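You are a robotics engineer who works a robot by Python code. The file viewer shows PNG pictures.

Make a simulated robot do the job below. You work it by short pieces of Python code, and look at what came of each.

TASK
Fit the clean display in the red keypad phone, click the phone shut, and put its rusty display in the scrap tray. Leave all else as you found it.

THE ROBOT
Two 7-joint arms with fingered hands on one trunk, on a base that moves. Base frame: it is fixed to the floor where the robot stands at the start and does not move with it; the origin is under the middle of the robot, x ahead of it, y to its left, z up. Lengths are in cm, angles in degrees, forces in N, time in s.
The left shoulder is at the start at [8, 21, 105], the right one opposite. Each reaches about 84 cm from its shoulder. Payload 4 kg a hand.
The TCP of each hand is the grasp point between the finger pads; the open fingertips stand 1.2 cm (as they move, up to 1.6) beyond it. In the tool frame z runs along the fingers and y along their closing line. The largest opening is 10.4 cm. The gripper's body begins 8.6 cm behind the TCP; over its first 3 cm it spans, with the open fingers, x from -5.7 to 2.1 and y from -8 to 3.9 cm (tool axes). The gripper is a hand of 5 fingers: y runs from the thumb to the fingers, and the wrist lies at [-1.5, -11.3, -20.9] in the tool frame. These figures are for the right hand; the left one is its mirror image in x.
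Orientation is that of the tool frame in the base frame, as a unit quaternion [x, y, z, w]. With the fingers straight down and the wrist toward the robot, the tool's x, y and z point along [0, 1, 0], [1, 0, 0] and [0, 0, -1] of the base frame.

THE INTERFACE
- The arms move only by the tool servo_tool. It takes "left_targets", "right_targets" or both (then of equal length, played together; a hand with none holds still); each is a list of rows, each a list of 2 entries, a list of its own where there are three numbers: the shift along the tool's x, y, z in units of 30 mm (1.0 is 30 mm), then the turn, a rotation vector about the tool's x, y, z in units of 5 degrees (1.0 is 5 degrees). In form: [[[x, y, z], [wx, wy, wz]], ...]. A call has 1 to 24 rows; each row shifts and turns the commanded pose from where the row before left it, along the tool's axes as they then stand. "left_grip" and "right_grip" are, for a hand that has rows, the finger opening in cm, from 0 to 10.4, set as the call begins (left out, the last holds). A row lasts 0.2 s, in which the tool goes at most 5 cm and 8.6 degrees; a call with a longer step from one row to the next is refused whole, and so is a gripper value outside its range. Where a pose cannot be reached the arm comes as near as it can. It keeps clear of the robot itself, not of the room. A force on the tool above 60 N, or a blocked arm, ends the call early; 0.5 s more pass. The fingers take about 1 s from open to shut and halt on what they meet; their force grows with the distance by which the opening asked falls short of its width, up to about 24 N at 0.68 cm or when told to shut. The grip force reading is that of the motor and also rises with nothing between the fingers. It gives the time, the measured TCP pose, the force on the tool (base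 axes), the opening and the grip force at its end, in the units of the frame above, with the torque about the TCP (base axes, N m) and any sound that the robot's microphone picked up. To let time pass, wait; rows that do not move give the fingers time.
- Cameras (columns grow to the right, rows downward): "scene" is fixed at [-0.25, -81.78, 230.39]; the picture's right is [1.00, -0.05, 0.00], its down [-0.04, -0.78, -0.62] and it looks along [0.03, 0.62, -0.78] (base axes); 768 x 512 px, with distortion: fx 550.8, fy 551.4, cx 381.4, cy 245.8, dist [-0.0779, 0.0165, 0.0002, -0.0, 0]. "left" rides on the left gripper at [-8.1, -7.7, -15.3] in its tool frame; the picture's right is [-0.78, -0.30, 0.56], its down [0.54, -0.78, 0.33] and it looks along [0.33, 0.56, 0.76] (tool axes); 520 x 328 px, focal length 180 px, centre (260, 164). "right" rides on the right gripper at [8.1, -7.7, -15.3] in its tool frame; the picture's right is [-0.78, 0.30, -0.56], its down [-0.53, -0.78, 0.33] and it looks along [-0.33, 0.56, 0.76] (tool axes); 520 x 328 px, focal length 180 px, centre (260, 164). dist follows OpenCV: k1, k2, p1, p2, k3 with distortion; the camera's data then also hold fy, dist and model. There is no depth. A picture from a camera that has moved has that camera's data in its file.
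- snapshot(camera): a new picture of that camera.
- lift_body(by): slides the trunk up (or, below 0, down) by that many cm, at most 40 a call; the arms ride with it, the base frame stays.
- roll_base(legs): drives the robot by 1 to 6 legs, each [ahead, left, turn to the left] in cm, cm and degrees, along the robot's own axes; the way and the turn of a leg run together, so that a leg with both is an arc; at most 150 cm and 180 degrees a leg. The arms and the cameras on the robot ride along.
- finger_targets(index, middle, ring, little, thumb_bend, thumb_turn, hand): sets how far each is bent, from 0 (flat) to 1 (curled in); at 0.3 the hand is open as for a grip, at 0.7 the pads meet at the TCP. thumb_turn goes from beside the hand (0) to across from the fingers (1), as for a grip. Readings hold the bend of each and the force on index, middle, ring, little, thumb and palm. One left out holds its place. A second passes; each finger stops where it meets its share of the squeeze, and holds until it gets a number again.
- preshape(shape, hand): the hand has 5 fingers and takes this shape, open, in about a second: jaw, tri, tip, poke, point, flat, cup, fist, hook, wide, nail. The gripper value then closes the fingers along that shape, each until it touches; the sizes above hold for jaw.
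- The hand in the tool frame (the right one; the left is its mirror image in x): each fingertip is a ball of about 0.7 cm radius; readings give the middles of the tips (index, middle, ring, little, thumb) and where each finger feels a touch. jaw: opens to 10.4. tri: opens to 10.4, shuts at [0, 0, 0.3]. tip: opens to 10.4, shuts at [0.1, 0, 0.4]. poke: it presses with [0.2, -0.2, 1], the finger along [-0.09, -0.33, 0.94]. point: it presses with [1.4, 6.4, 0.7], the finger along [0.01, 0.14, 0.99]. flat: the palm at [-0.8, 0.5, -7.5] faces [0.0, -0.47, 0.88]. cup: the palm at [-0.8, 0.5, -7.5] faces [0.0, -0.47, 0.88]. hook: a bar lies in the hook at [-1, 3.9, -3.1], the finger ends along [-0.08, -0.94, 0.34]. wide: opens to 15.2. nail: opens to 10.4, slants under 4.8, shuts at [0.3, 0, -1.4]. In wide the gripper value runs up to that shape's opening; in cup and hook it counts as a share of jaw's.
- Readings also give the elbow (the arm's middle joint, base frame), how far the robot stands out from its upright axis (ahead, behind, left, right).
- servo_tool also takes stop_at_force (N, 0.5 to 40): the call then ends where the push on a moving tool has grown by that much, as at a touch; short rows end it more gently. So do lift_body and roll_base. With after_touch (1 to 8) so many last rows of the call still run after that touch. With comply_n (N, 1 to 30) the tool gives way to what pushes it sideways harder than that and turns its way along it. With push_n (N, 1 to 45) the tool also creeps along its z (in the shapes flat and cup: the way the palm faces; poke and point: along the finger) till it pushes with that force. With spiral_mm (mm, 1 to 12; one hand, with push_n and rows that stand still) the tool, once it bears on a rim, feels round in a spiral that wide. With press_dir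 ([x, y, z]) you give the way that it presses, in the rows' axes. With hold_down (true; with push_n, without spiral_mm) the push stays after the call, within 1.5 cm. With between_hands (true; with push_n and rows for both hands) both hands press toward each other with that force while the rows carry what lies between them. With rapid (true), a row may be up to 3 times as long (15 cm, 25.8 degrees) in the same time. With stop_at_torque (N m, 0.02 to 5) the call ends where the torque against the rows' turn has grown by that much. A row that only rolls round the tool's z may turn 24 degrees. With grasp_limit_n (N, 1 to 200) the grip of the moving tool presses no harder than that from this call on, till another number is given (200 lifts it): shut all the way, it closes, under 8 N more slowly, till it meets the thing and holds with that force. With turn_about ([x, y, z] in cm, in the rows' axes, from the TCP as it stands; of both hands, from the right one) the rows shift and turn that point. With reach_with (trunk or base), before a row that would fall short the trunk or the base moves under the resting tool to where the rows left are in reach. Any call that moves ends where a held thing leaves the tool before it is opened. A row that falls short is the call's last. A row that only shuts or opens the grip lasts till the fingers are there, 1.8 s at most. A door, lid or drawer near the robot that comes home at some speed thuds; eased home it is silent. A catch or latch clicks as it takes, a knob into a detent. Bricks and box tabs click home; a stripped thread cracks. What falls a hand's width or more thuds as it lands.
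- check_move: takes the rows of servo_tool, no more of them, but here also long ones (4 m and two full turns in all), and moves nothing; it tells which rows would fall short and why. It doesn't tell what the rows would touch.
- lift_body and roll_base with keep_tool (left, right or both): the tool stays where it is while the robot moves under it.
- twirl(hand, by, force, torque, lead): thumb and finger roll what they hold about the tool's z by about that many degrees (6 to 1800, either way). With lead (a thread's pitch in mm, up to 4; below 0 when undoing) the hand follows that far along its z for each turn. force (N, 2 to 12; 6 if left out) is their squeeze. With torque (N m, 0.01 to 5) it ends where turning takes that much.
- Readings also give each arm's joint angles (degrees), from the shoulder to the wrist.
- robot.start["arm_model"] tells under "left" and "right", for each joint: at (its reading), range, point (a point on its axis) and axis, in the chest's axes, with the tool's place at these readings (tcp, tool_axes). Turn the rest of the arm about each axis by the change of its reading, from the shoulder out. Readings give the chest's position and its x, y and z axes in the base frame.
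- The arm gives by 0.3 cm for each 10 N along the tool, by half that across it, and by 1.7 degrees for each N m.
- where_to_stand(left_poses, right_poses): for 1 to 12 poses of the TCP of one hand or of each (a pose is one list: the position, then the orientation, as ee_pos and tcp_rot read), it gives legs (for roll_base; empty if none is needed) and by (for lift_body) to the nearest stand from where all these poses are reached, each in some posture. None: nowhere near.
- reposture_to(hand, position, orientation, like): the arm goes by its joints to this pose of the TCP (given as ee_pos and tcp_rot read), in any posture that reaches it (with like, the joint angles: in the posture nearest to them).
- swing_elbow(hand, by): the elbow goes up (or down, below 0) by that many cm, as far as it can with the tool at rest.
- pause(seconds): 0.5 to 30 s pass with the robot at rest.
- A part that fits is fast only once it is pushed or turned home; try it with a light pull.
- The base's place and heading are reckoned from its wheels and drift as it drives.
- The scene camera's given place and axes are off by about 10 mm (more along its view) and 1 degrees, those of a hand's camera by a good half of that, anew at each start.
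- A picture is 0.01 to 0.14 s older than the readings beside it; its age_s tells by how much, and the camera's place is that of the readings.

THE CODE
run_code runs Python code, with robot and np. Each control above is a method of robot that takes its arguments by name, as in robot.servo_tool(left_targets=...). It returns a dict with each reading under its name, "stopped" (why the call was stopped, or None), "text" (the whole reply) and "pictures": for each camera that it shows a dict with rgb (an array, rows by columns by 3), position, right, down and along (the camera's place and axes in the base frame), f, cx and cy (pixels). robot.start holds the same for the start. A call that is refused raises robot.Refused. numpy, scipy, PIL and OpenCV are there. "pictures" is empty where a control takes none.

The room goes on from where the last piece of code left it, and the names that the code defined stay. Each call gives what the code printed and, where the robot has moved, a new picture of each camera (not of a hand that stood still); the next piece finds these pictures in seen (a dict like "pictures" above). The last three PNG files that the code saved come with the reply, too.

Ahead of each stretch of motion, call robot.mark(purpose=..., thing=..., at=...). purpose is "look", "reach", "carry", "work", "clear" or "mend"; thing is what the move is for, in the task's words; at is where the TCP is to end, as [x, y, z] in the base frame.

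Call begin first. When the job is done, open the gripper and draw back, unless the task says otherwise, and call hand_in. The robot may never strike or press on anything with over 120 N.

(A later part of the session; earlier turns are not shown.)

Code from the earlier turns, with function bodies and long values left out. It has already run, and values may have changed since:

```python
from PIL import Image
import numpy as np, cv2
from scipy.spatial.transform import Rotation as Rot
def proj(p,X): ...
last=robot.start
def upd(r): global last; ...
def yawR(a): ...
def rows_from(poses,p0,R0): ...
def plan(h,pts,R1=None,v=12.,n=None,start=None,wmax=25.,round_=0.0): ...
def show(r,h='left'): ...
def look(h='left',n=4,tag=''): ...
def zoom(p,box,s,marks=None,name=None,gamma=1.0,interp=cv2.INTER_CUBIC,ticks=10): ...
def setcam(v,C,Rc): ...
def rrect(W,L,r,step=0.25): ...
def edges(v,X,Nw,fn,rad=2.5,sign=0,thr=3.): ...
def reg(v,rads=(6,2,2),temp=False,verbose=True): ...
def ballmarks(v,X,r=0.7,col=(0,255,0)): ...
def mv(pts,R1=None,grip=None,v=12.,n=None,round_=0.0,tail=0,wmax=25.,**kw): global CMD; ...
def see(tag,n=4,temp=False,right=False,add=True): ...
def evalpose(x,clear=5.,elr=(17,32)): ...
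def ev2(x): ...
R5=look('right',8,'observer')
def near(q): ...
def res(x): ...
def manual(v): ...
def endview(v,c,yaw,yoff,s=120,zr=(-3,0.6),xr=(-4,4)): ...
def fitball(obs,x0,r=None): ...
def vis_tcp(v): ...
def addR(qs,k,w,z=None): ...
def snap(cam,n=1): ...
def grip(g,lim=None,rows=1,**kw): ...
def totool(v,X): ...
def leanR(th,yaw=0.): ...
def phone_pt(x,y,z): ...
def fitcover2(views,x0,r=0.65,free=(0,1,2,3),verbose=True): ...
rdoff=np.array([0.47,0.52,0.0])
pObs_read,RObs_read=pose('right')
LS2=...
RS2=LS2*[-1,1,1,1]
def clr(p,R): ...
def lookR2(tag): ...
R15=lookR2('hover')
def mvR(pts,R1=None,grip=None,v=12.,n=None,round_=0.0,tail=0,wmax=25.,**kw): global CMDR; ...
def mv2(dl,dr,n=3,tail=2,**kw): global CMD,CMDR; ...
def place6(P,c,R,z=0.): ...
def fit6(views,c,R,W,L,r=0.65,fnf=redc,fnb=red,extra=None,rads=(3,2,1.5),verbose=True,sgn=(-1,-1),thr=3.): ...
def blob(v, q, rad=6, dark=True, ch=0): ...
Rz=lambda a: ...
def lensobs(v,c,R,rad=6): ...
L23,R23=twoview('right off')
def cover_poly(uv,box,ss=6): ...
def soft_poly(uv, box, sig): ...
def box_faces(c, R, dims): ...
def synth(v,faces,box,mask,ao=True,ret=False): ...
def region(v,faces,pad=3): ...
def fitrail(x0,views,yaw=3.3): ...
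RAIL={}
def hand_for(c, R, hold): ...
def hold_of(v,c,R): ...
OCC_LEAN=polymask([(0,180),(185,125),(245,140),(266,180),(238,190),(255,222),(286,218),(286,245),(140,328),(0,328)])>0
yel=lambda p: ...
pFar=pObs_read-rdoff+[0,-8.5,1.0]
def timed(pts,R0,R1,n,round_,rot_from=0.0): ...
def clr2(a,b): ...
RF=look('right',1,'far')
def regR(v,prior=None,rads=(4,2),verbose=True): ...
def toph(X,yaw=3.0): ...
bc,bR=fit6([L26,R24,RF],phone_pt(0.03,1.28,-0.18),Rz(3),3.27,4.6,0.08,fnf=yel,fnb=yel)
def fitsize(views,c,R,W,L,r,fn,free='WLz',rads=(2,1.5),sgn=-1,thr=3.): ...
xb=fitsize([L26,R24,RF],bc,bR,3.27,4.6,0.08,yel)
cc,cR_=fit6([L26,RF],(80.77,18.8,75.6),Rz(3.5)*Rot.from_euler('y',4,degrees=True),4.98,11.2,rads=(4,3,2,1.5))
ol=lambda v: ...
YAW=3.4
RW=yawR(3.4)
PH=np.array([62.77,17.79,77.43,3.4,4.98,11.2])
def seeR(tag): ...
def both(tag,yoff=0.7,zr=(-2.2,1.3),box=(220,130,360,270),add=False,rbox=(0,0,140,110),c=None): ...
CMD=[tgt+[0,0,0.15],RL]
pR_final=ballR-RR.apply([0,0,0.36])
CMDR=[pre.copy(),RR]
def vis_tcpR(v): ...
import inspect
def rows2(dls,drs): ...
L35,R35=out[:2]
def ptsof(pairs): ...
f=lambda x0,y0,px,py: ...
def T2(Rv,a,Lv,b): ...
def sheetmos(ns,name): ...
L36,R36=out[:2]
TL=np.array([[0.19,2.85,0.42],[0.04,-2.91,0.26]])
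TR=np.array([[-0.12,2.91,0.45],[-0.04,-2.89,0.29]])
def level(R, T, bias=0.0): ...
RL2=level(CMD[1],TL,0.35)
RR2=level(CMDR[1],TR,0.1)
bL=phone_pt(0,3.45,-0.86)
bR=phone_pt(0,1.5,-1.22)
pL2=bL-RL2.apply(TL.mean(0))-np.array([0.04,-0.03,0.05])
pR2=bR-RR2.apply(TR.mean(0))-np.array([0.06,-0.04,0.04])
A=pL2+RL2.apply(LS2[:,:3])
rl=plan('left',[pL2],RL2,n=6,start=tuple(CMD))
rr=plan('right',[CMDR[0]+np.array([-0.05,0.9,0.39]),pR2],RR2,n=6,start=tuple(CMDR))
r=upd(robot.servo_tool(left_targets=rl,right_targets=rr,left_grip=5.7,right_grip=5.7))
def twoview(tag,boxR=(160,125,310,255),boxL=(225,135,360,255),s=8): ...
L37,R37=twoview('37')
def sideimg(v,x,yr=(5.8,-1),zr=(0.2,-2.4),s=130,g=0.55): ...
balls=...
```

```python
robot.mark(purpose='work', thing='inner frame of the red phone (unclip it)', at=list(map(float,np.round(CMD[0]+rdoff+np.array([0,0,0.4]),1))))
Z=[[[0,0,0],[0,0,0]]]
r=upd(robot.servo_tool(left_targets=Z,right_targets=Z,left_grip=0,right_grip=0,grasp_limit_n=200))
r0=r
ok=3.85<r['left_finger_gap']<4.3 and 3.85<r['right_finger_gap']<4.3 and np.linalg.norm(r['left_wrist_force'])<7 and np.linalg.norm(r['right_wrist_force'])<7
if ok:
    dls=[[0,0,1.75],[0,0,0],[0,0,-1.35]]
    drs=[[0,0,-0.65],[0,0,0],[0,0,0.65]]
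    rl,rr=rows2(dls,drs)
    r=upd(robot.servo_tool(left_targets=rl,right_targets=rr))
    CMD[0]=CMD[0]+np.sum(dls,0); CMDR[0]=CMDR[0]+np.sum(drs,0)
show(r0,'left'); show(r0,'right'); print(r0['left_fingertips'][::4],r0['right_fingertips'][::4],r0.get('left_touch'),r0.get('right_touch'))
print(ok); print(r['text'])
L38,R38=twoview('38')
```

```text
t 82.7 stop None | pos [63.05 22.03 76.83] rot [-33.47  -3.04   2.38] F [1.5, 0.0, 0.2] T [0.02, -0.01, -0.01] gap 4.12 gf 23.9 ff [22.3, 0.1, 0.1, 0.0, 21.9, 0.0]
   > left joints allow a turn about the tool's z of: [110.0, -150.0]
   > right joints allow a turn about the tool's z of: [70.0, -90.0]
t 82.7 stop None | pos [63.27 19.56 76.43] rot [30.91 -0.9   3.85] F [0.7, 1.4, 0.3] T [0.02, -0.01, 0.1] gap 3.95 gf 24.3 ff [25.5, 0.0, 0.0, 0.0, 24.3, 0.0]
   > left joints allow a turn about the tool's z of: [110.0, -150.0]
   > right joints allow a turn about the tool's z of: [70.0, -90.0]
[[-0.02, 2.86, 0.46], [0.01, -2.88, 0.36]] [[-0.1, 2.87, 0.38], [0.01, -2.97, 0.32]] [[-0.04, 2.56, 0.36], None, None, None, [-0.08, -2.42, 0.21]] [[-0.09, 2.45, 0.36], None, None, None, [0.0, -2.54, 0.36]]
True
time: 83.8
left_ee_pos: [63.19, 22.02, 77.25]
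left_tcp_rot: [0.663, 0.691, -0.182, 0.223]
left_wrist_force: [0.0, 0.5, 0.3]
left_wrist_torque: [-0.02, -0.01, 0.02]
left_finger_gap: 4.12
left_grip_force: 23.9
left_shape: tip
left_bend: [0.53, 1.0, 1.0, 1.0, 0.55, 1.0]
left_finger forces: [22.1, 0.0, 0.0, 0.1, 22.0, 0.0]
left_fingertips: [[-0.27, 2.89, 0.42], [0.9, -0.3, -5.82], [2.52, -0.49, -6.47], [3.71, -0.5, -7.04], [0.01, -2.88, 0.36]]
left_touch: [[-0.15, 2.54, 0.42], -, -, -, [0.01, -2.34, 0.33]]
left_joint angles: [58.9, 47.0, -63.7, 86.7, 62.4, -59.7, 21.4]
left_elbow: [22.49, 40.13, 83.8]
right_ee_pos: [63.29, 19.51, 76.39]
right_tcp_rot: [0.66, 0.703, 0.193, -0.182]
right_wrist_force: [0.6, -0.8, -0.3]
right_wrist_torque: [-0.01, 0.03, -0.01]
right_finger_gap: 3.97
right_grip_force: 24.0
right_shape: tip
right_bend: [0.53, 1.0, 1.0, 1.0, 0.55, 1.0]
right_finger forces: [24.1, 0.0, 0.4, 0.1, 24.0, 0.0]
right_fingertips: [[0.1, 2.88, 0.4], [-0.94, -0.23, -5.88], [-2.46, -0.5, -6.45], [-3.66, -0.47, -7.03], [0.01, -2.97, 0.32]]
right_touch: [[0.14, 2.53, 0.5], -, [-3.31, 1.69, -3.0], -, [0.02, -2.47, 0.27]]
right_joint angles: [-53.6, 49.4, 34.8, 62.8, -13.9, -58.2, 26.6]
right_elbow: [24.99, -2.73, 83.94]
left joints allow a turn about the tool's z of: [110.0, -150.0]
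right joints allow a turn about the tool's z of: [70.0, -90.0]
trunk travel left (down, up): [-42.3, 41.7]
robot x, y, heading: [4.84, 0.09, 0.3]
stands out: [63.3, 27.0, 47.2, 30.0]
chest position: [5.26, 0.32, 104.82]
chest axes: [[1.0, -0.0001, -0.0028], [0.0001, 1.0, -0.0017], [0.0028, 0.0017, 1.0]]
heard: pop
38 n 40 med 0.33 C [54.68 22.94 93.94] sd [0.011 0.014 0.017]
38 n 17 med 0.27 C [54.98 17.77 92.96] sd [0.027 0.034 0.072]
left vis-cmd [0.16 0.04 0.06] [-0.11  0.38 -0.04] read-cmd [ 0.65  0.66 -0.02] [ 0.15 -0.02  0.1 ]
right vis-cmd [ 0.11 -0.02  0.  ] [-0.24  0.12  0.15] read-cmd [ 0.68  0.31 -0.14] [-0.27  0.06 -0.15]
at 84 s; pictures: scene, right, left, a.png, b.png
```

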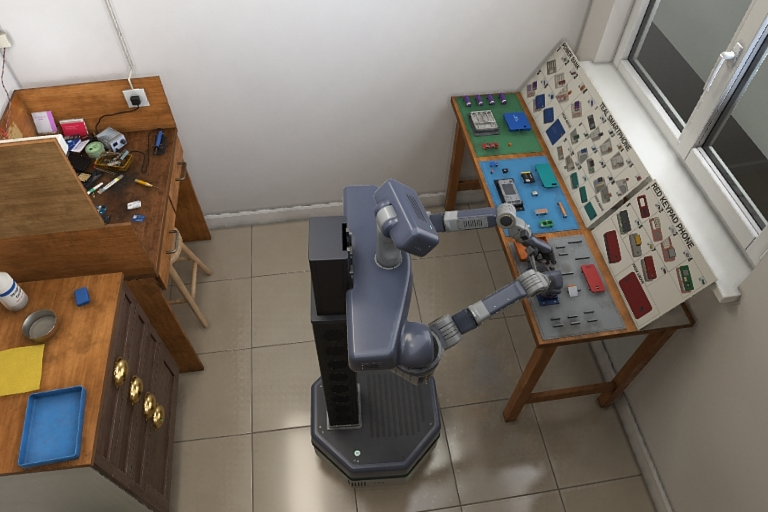

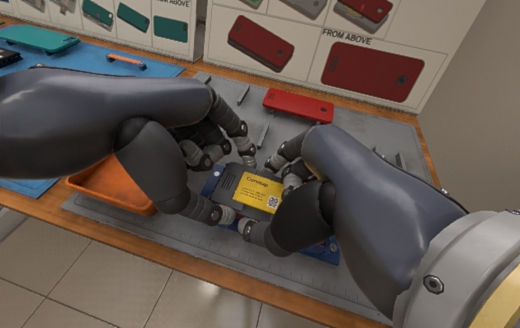

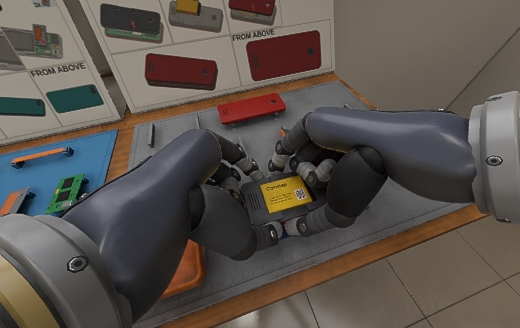

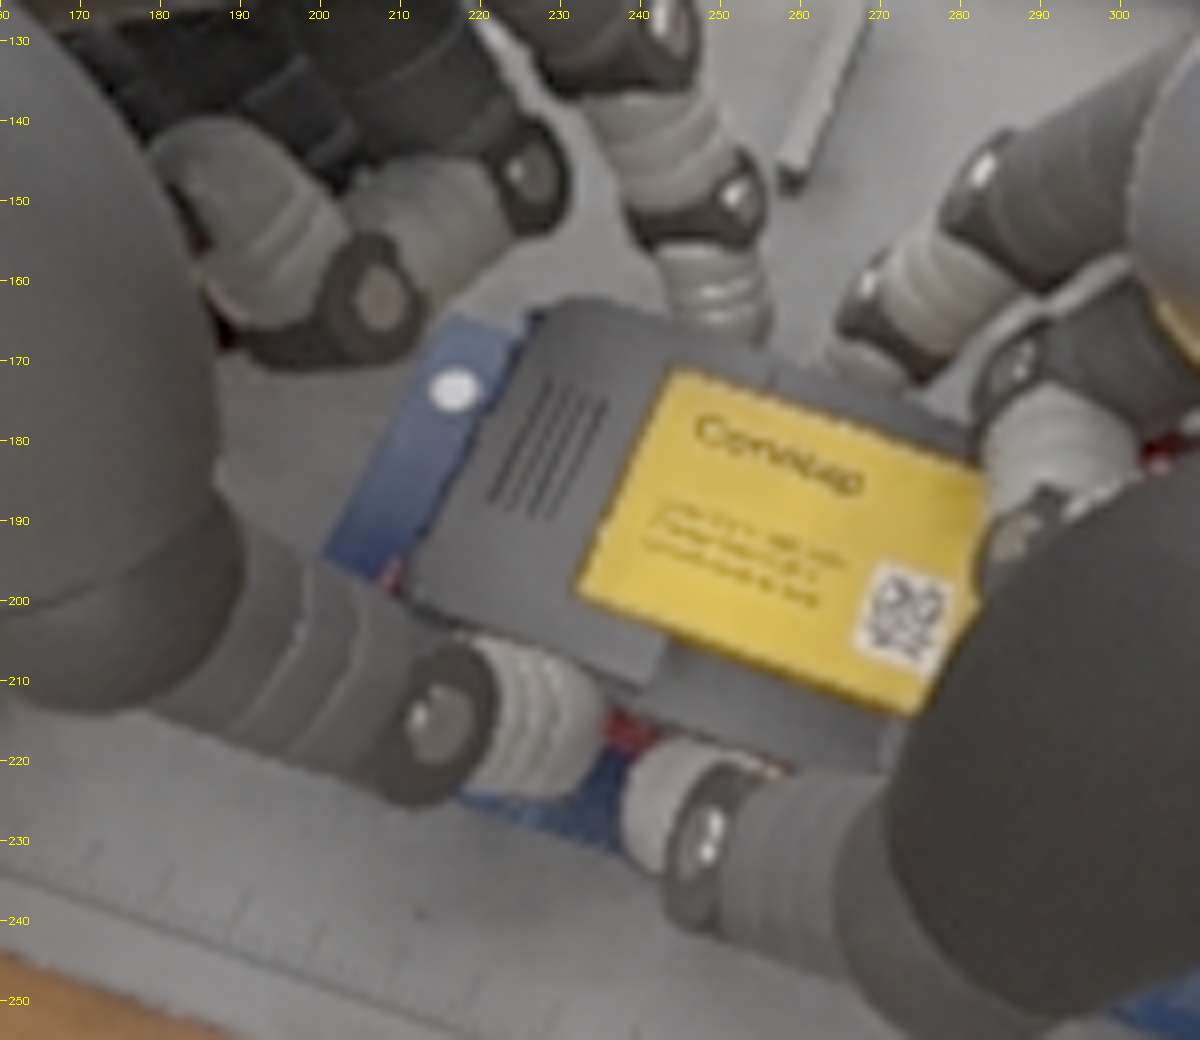

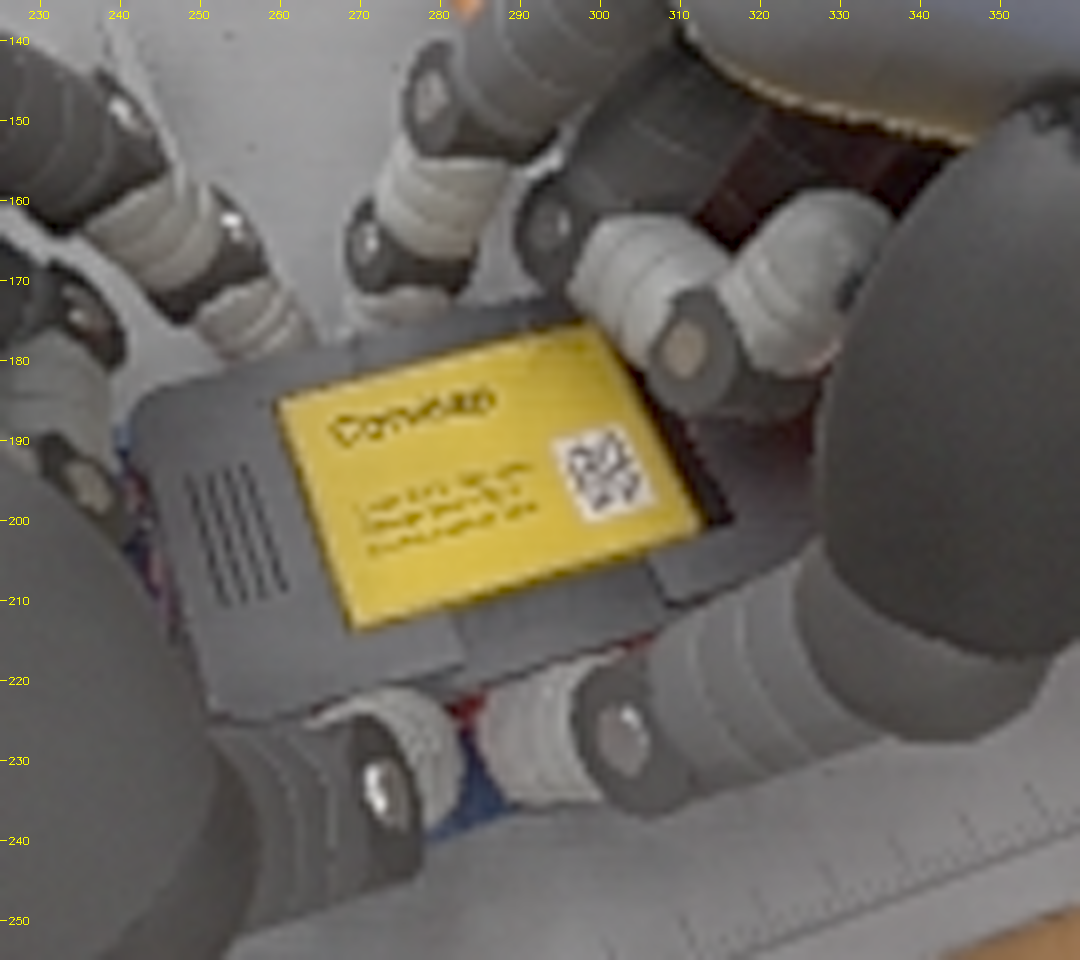

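```python
def quadfit(v,mask_fn,guess):
    pass
for nm,a37,b37,a38,b38 in [('batt near +y',(573,615),(347,630),(575,595),(352,630)),('batt far +y',(668,392),(265,403),(673,366),(276,400)),('batt near -y',(913,724),(700,513),(914,714),(704,528)),('notch near +y',(648,708),(462,660),(648,688),(465,663))]:
    A=T2(R37,a37,L37,b37);B_=T2(R38,a38,L38,b38); print(nm,toph(A[0],YAW).round(2),A[1],toph(B_[0],YAW).round(2),B_[1],(B_[0]-A[0]).round(2))
print(pFar,pObs_read,RObs_read.as_quat() if hasattr(RObs_read,'as_quat') else RObs_read, RF['tcp'],RF['R'].as_quat(),R5['tcp'],R5['R'].as_quat())
print({k:np.round(v,2).tolist() for k,v in RAIL.items()})
```

```text
batt near +y [-1.79  3.62  0.32] [0.03, 0.03] [-1.5   3.55  0.15] [0.01, 0.01] [ 0.29 -0.06 -0.17]
batt far +y [1.42 3.61 0.23] [0.02, 0.02] [1.66 3.49 0.41] [0.01, 0.01] [ 0.25 -0.11  0.18]
batt near -y [-2.32 -0.26  1.69] [0.0, 0.0] [-2.15 -0.42  1.47] [0.01, 0.01] [ 0.18 -0.15 -0.22]
notch near +y [-2.48  2.49  0.15] [0.02, 0.02] [-2.23  2.41 -0.01] [0.0, 0.0] [ 0.25 -0.07 -0.16]
[75.13 -7.93 81.15] [75.6   1.09 80.15] [0.28403167 0.89710003 0.29603301 0.16401829] [75.64 -7.5  81.19] [0.28298132 0.8969408  0.2969804  0.16498911] [75.6   1.07 80.15] [0.28403167 0.89710003 0.29603301 0.16401829]
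{'A1': [79.8, 35.52, 75.11, 5.03, 0.46], 'A2': [80.28, 28.16, 75.04, 4.98, 0.47], 'B1': [80.53, 22.51, 75.13, 5.0, 0.44], 'B2': [80.98, 15.15, 75.13, 5.09, 0.45], 'C1': [72.61, 21.93, 74.94, 4.61, 0.44], 'D1': [73.63, 33.63, 74.94, 3.39, 0.41], 'D2': [73.91, 30.29, 75.12, 3.18, 0.38], 'G1': [63.58, 4.6, 75.14, 3.21, 0.48]}
at 84 s; pictures: none, as the robot has not moved
```

```python
pNear=np.array(pObs_read)-rdoff; RN=RObs_read
for nm,p in [('phone',phone_pt(0,0.7,-0.4)),('disp seat',phone_pt(0,-2.8,-1)),('C2',np.array([72.5,14.7,75.5])),('B',np.array([80.8,18.8,75.7]))]:
    print(nm,clr2((p,RW),(pNear,RN)),clr2((p,RW),(pFar,RN)))
zt=CMDR[1].apply([0,0,1])
p1=CMDR[0]-zt*3.2+np.array([0,0,0.6])
p2=np.array([69.0,7.0,83.0])
PR_=timed([CMDR[0],p1,p2,pNear],CMDR[1],RN,16,3.0,(0.14,1.0))
for p,R__ in PR_:
    B_=p+R__.apply(RS2[:,:3]); print(p.round(1),'low',(B_[:,2]-RS2[:,3]).min().round(1),'clr',clr2(CMD,(p,R__)),'thumb',B_[1].round(1),'index',B_[0].round(1))
rr=rows_from(PR_,*CMDR); print(np.abs(np.linalg.norm([x[1] for x in rr],axis=1)*5).max(), (np.linalg.norm([x[0] for x in rr],axis=1)*3).max())
print(robot.check_move(right_targets=rr)['text'])
```

```text
phone 13.7 21.5
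disp seat 10.3 18.0
C2 7.1 13.9
B 7.4 14.8
[62.6 19.1 76.8] low 75.5 clr 0.2 thumb [59.6 19.1 76.4] index [65.6 19.4 76.6]
[62.6 18.7 77.5] low 76.2 clr 0.5 thumb [59.6 18.7 77.1] index [65.6 19.  77.3]
[62.6 18.1 78.6] low 77.3 clr 1.4 thumb [59.6 18.1 78.2] index [65.6 18.5 78.4]
[63.  17.  79.7] low 78.4 clr 2.9 thumb [60.  17.  79.3] index [66.  17.4 79.6]
[63.9 15.5 80.5] low 78.9 clr 4.8 thumb [60.9 15.3 79.8] index [66.8 16.  80.6]
[64.9 13.7 81. ] low 79.2 clr 6.8 thumb [62.1 13.3 80.1] index [67.8 14.5 81.4]
[66.1 11.8 81.6] low 79.5 clr 8.9 thumb [63.3 11.2 80.4] index [68.9 12.8 82.2]
[67.3  9.9 82.1] low 79.9 clr 11.0 thumb [64.7  9.  80.8] index [69.9 11.  83. ]
[68.5  7.9 82.6] low 80.1 clr 13.1 thumb [66.2  6.9 81. ] index [71.   9.3 83.6]
[69.9  6.1 82.5] low 79.8 clr 14.9 thumb [67.8  4.9 80.7] index [72.2  7.7 83.7]
[71.3  4.6 81.9] low 79.2 clr 16.4 thumb [69.4  3.2 80.1] index [73.4  6.3 83.3]
[72.5  3.3 81.4] low 78.5 clr 17.7 thumb [70.9  1.7 79.4] index [74.4  5.1 82.8]
[73.6  2.2 80.9] low 77.9 clr 18.8 thumb [72.2  0.5 78.8] index [75.3  4.1 82.4]
[74.4  1.3 80.5] low 77.5 clr 19.7 thumb [73.2 -0.5 78.4] index [75.9  3.4 82.1]
[74.9  0.8 80.2] low 77.2 clr 20.3 thumb [73.8 -1.1 78.1] index [76.4  2.9 81.9]
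[75.1  0.6 80.2] low 77.1 clr 20.5 thumb [74.  -1.3 78. ] index [76.5  2.7 81.8]
6.996077065102385 2.3568387246684477
every row is in reach
right fingertips at the last pose, as now bent (base frame): [[77.0, 3.1, 81.6], [73.6, -2.3, 84.7], [74.4, -3.7, 85.2], [75.2, -4.7, 85.7], [74.7, -0.8, 78.1]]
at 84 s; pictures: scene
```

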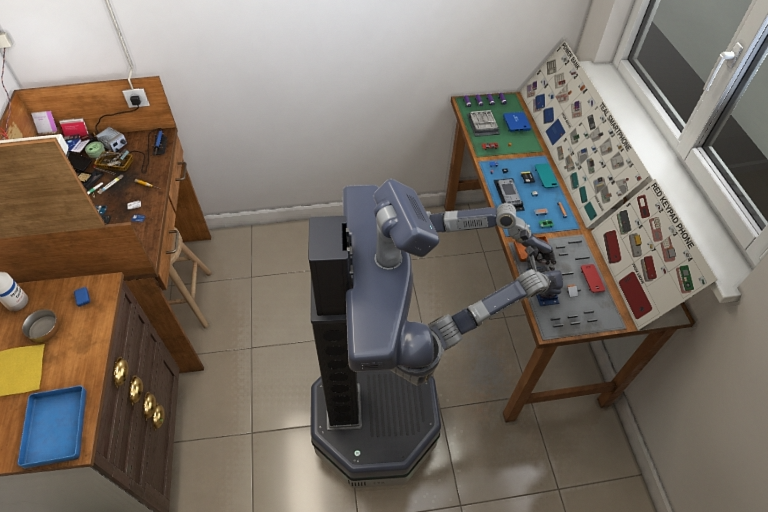

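```python
robot.mark(purpose='clear', thing='red phone shell', at=list(map(float,np.round(pNear+rdoff,1))))
r=upd(robot.servo_tool(right_targets=Z+rr,right_grip=5.8))
CMDR[0],CMDR[1]=pNear.copy(),RN
show(r,'right'); show(r,'left'); print([l for l in r['text'].split('\n') if 'heard' in l or 'touch' in l])
ROBS=R5
R39=look('right',1,'39'); R39['occ']=R5['occ']; regR(R39,R5,(5,3,2)); ROBS=R39
zoom(R39,(0,0,150,130),8,None,'a.png',0.6)
Image.fromarray(np.vstack([endview(R39,PH[:3],YAW,-5.6,130,(-2.2,1.3),(-4.5,4.5)),endview(R5,PH[:3],YAW,-5.6,130,(-2.2,1.3),(-4.5,4.5))])).save('b.png')
L39=look('left',1,'39'); setcam(L39,L38['C'],L38['Rc']); L39['occ']=OCC_LEAN; zoom(L39,(225,135,360,255),8,None,'c.png',0.6);
```

```text
t 88.5 stop None | pos [75.66  0.98 80.19] rot [ 11.24 -39.73  52.17] F [0.3, -0.9, 0.5] T [0.01, 0.02, 0.01] gap 5.94 gf 0.0 ff [0.0, 0.0, 0.1, 0.0, 0.1, 0.0]
   > right joints allow a turn about the tool's z of: [170.0, -50.0]
t 88.5 stop None | pos [63.08 21.9  77.35] rot [-33.37  -3.29   2.14] F [0.3, -0.6, -0.5] T [0.01, -0.02, -0.01] gap 4.09 gf 23.9 ff [22.5, 0.0, 0.0, 0.1, 22.6, 0.0]
   > right joints allow a turn about the tool's z of: [170.0, -50.0]
['left_touch: [[-0.13, 2.6, 0.45], -, -, -, [-0.2, -2.37, 0.31]]']
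   side cam 52 [58.83 -6.1  86.1 ] 0.46
at 88 s; pictures: scene, right, a.png, b.png, c.png
```

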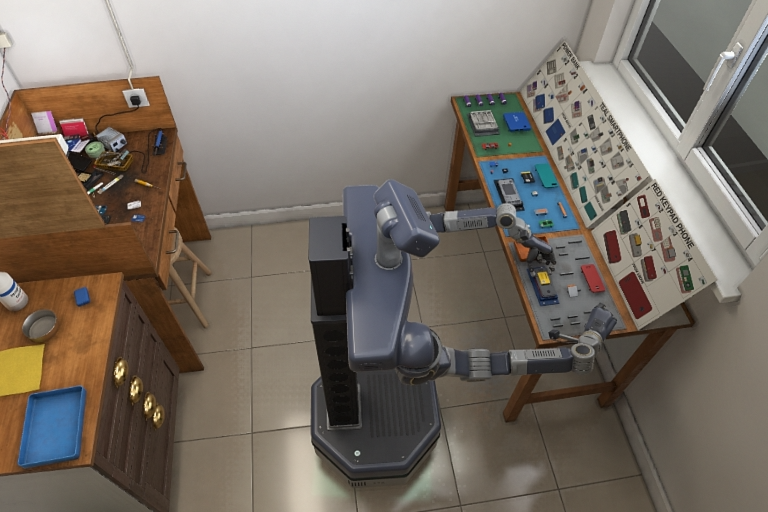

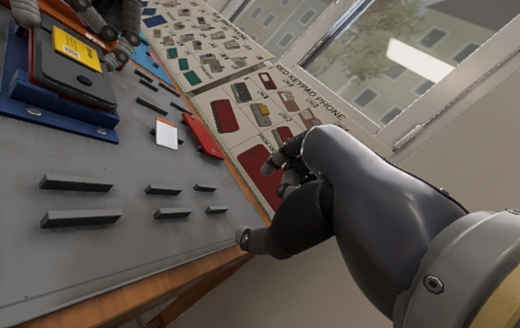

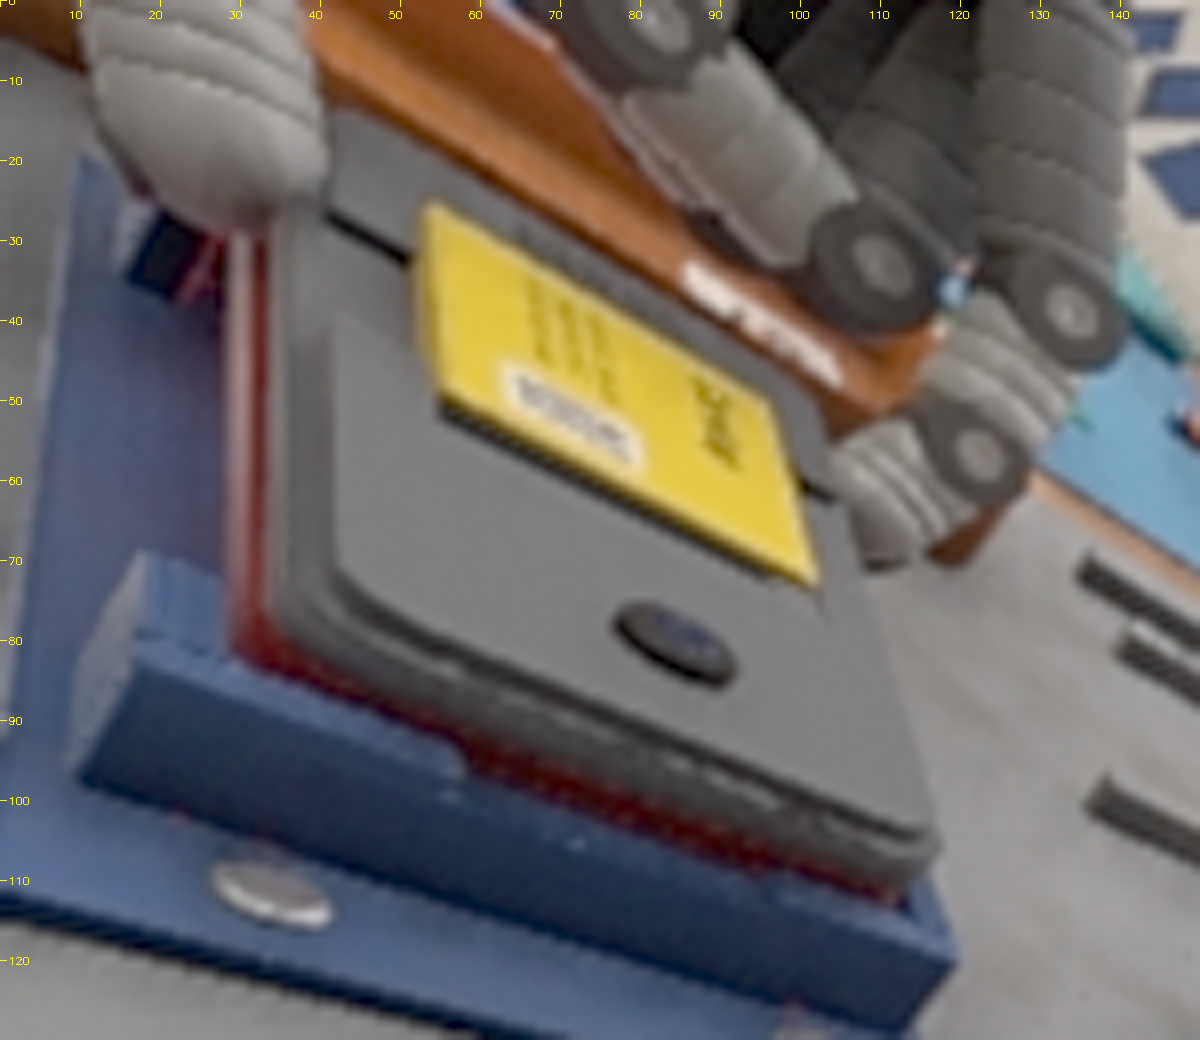

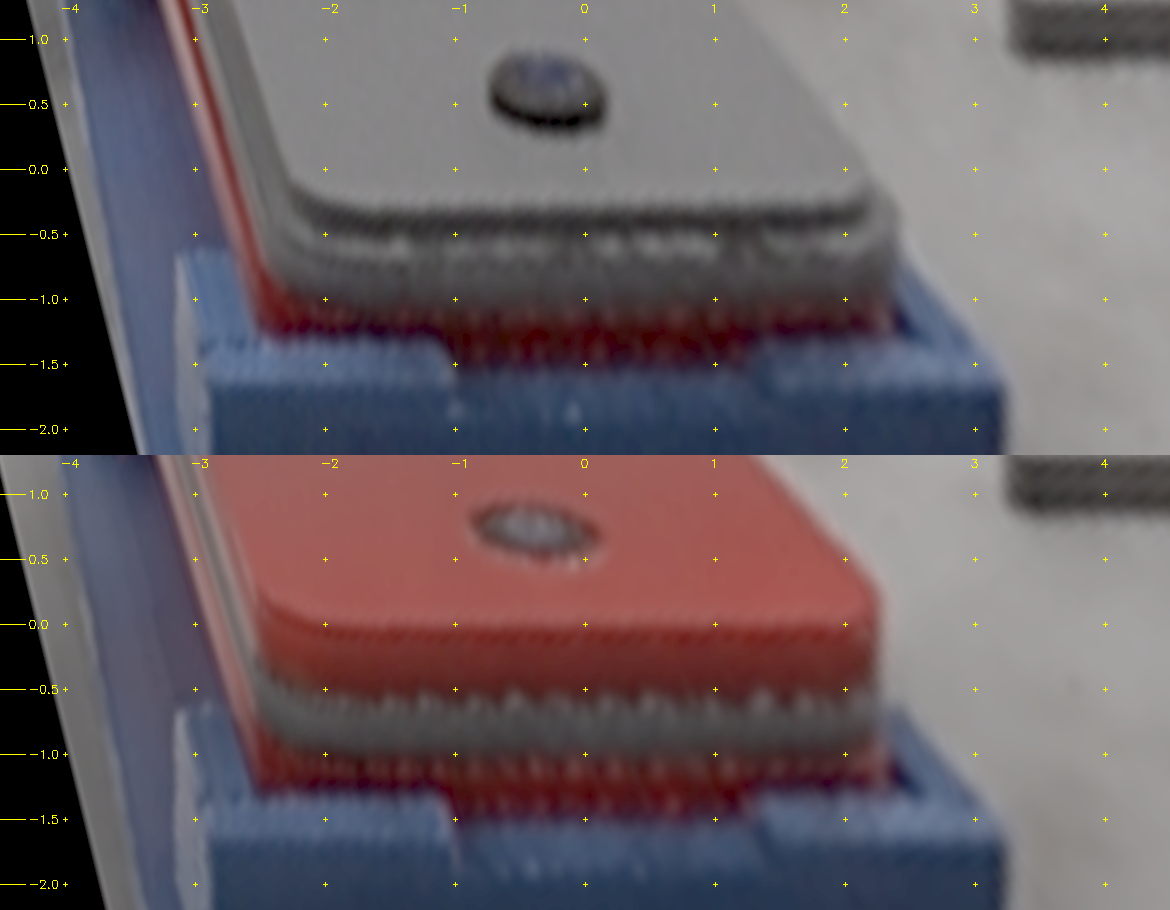

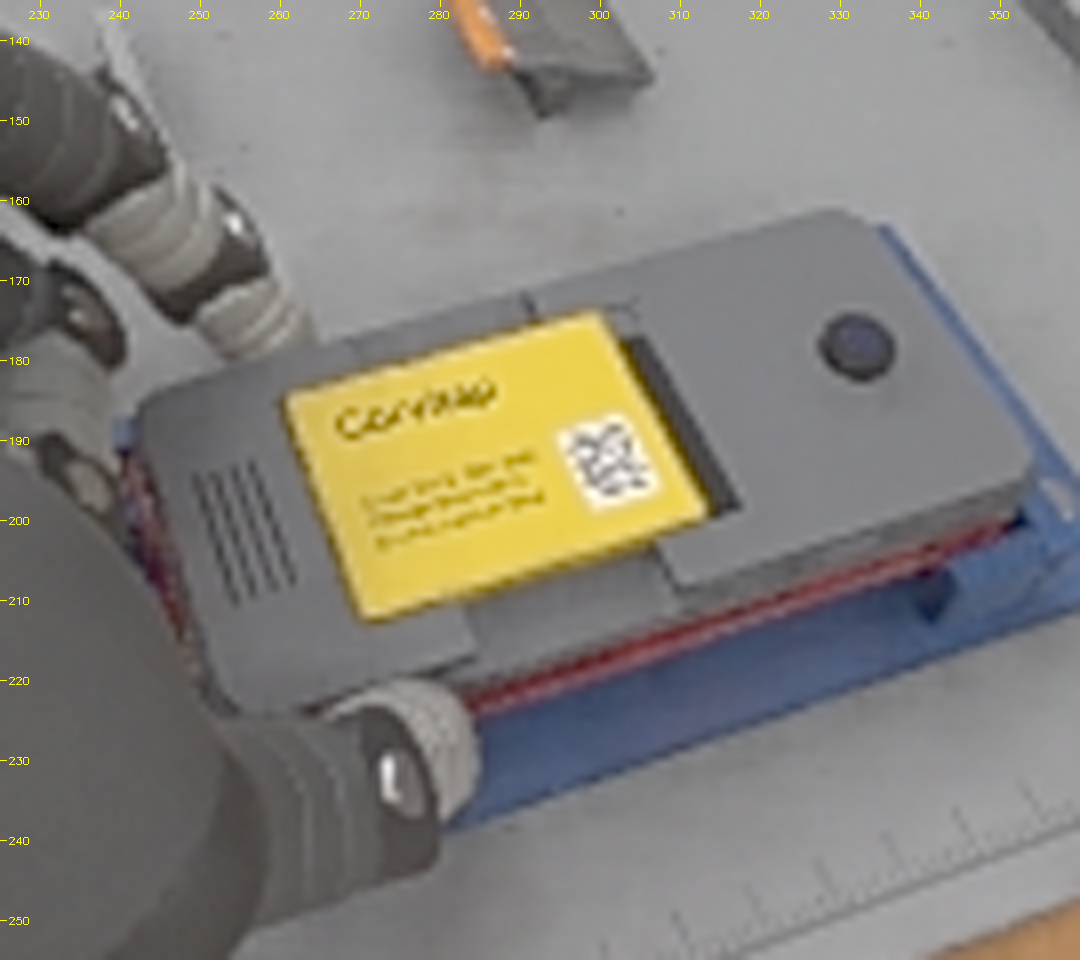

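```python
reg(L39,(2,2))
print(bc,toph(bc,YAW),bR.as_euler('ZXY',degrees=True),xb)
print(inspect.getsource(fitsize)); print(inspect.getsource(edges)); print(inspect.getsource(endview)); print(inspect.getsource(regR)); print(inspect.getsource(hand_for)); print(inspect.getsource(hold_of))
```

```text
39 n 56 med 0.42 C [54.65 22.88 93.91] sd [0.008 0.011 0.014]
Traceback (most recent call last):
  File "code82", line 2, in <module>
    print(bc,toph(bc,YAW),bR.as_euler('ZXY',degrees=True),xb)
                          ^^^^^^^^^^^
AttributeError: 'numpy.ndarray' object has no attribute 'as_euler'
at 88 s; pictures: none, as the robot has not moved
```

```python
print(bc,toph(bc,YAW),xb,cc,cR_.as_euler('ZXY',degrees=True))
```

```text
[62.71214104 19.08887184 77.24441263] [ 0.02  1.3  -0.19] [6.26927069e+01 1.90614287e+01 7.72770757e+01 6.21323342e-02
 3.21226796e+00 4.49294327e+00] [80.79776431 18.77215992 75.75289164] [ 3.51884169  0.43081276 -0.52085653]
at 88 s; pictures: none, as the robot has not moved
```

```python
def fitbat(views,c,R):
    return fit6(views,c,R,3.21,4.49,0.08,yel,yel,None,(4,2,1.5))
c39,Rb39=fitbat([L39,R39],bc+np.array([0.1,-0.2,0.3]),Rz(3.5)*Rot.from_euler('x',2,degrees=True) if callable(Rz) else None)
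print(toph(c39,YAW))
def outl(v,c,R,W,L,r=0.1,col=(0,255,0)): return [('l',proj(v,place6(rrect(W,L,r)[0],c,R)),True,col)]
# frame plateau in the battery's frame: battery centre was at phone y=+1.3, top -0.19
def frame_from_bat(c,R): return c+R.apply([-0.02,-1.3,0.19]),R
cF,RF_=frame_from_bat(c39,Rb39); print('frame origin (cover-top level)',toph(cF,YAW))
mk=lambda v: outl(v,c39,Rb39,3.21,4.49)+outl(v,cF+RF_.apply([0,0,-0.38]),RF_,4.58,10.8,0.5,(0,255,255))
zoom(L39,(225,135,365,255),8,mk(L39),'a.png',0.6); zoom(R39,(0,0,150,130),8,mk(R39),'b.png',0.6);
```

```text
fit [62.74 18.87 77.67] [ 3.89  3.3  -0.52] med 0.16 141
[0.04 1.08 0.24]
frame origin (cover-top level) [ 0.03 -0.23  0.35]
at 88 s; pictures: a.png, b.png
```

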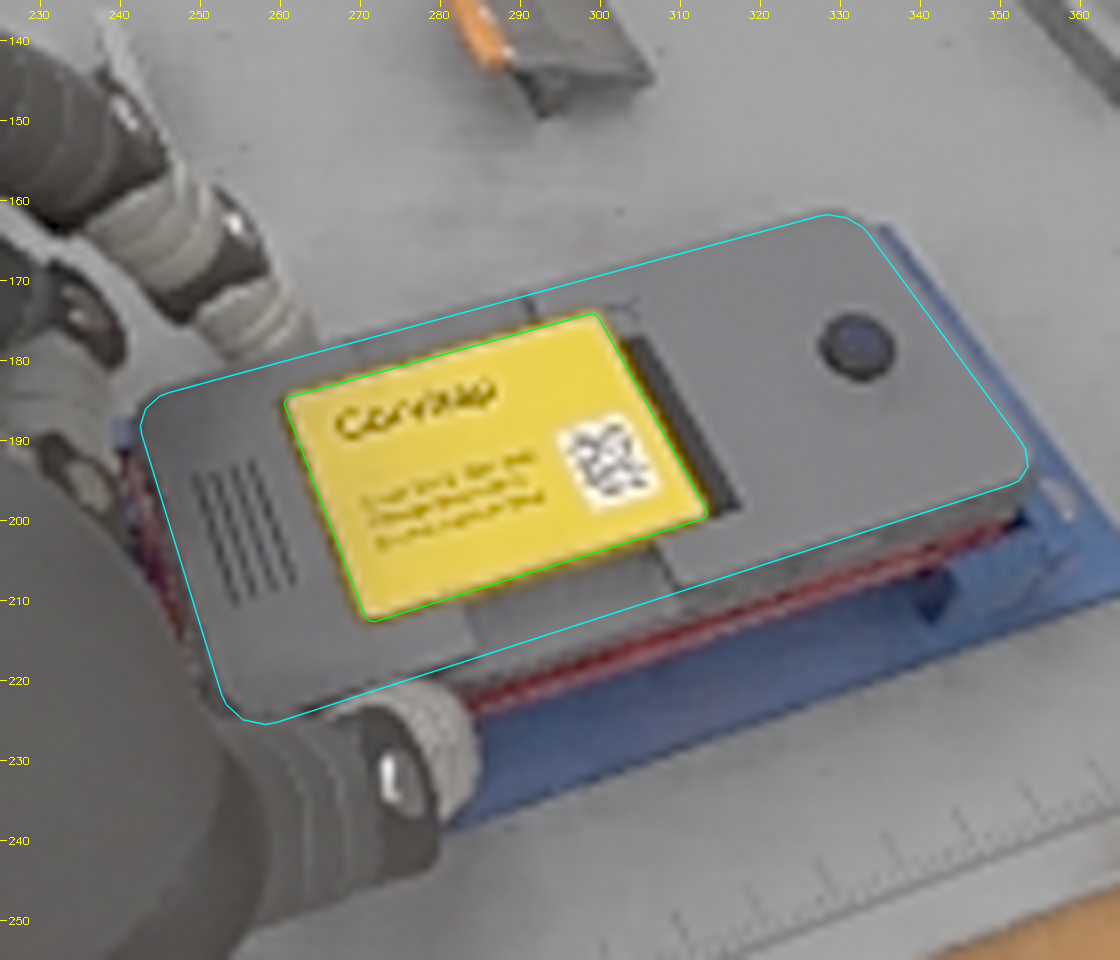

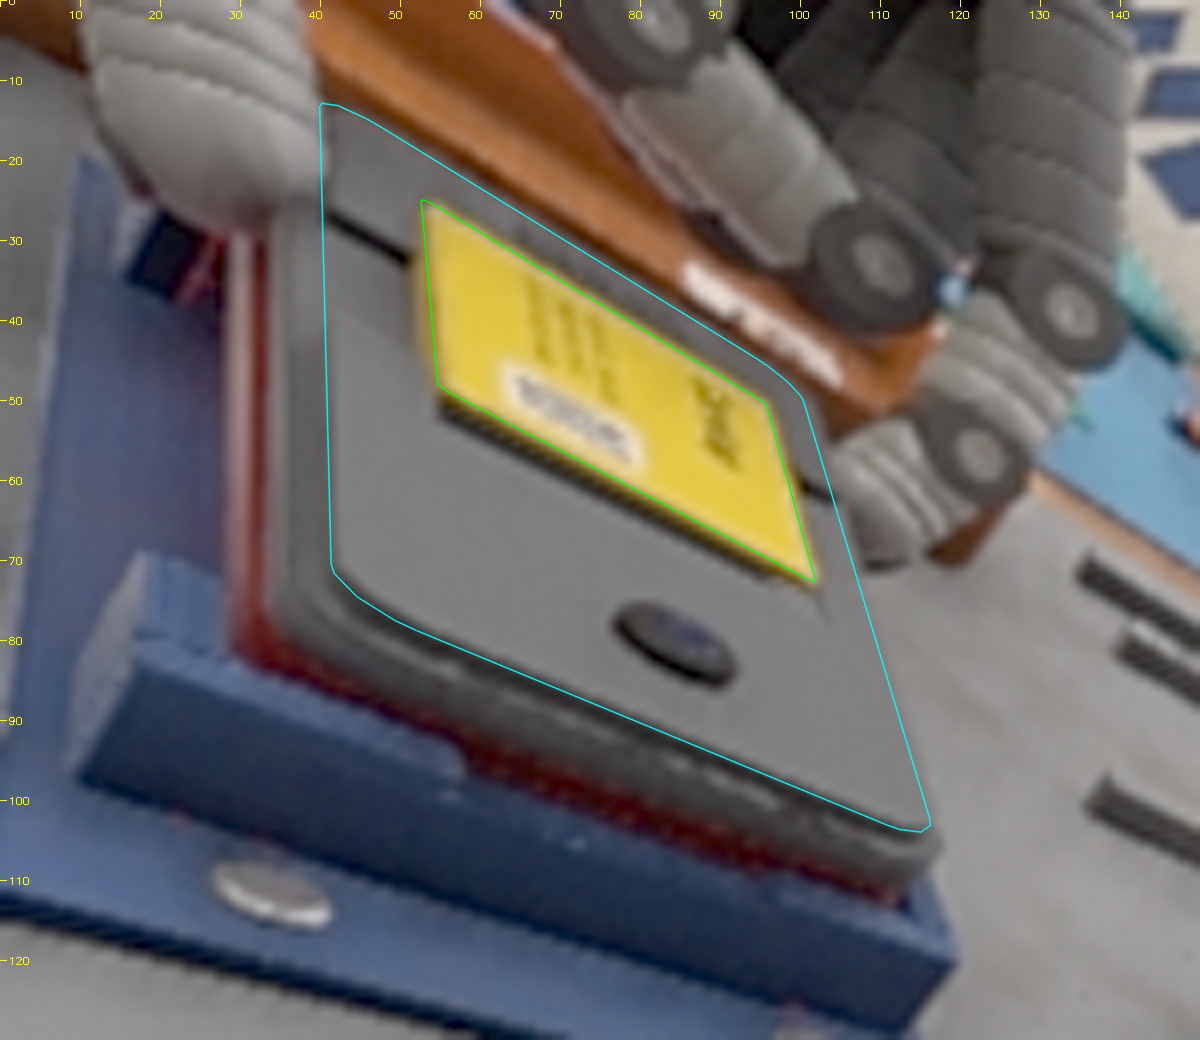

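```python
robot.mark(purpose='reach', thing='inner frame with battery (grip at its middle)', at=list(map(float,np.round(phone_pt(0.03,0.47,-0.4)+rdoff,1))))
r=mv([CMD[0]+np.array([0,0.0,-0.5])],n=3)
print([l for l in r['text'].split('\n') if 'heard' in l])
TL8=np.array([[-0.02,3.0,0.42],[0.03,-2.97,0.31]])
def levelto(R,T,yaw,bias=0.0):
    d=R.apply(T[0]-T[1]); d/=np.linalg.norm(d); w=np.array([np.cos(np.radians(yaw)),np.sin(np.radians(yaw)),np.tan(np.radians(bias))]); w/=np.linalg.norm(w)
    ax=np.cross(d,w); return Rot.from_rotvec(ax/np.linalg.norm(ax)*np.arcsin(np.linalg.norm(ax)))*R
RV=levelto(yawR(3.7),TL8,3.7,0.3)
pV=phone_pt(0.03,0.47,-0.76)-RV.apply(TL8.mean(0))-np.array([0.04,0,0.03])
rows=Z+plan('left',[pV],RV,n=7,start=tuple(CMD))
r=upd(robot.servo_tool(left_targets=rows,left_grip=5.8)); CMD=[pV.copy(),RV]; show(r)
print([l for l in r['text'].split('\n') if 'heard' in l or 'touch' in l])
L40=see('40',1,add=False); R40=seeR('40')
c40,Rb40=fitbat([L40,R40],c39+np.array([0,0,-0.4]),Rz(3.9)); cF,RF_=frame_from_bat(c40,Rb40); print('frame origin',toph(cF,YAW))
p_,R__=vis_tcp(L40); print('squeezed balls in frame',RF_.inv().apply(p_+R__.apply(TL8)-cF).round(2))
mk=lambda v: outl(v,c40,Rb40,3.21,4.49)+outl(v,cF+RF_.apply([0,0,-0.38]),RF_,4.58,10.8,0.5,(0,255,255))
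zoom(L40,(215,130,355,260),8,mk(L40),'a.png',0.6); zoom(R40,(0,0,150,130),8,mk(R40),'b.png',0.6);
```

```text
t 89.4 stop None | pos [62.99 22.01 76.92] rot [-33.55  -3.45   2.22] F [0.5, 1.6, 1.7] T [0.0, 0.02, -0.06] gap 4.09 gf 24.0 ff [22.7, 0.0, 0.1, 0.1, 22.5, 0.1]
   > left joints allow a turn about the tool's z of: [110.0, -150.0]
   cmd [62.54 21.36 76.77] read-cmd [0.45 0.65 0.15] tips [-0.27, 2.89, 0.42] [-0.19, -2.92, 0.26]
[]
t 93.1 stop None | pos [63.26 18.84 76.92] rot [ 0.08 -1.38  4.13] F [0.2, 0.3, 0.1] T [0.0, 0.0, -0.01] gap 5.85 gf 0.1 ff [0.0, 0.1, 0.0, 0.0, 0.0, 0.1]
   > left joints allow a turn about the tool's z of: [140.0, -140.0]
[]
40 n 74 med 0.43 C [55.66 10.07 92.02] sd [0.004 0.004 0.008]
   vis tcp [62.77 18.28 77.04] vis-cmd [0.06 0.03 0.04] rot [-0.1  -1.43  4.11]
   side cam 52 [58.83 -6.13 86.13] 0.49
   fit [62.73 19.   77.41] [4.26 0.7  0.83] med 0.13 75
frame origin [ 0.04 -0.09  0.15]
squeezed balls in frame [[ 3.02  0.54 -0.85]
 [-2.95  0.61 -0.97]]
at 93 s; pictures: scene, left, a.png, b.png
```

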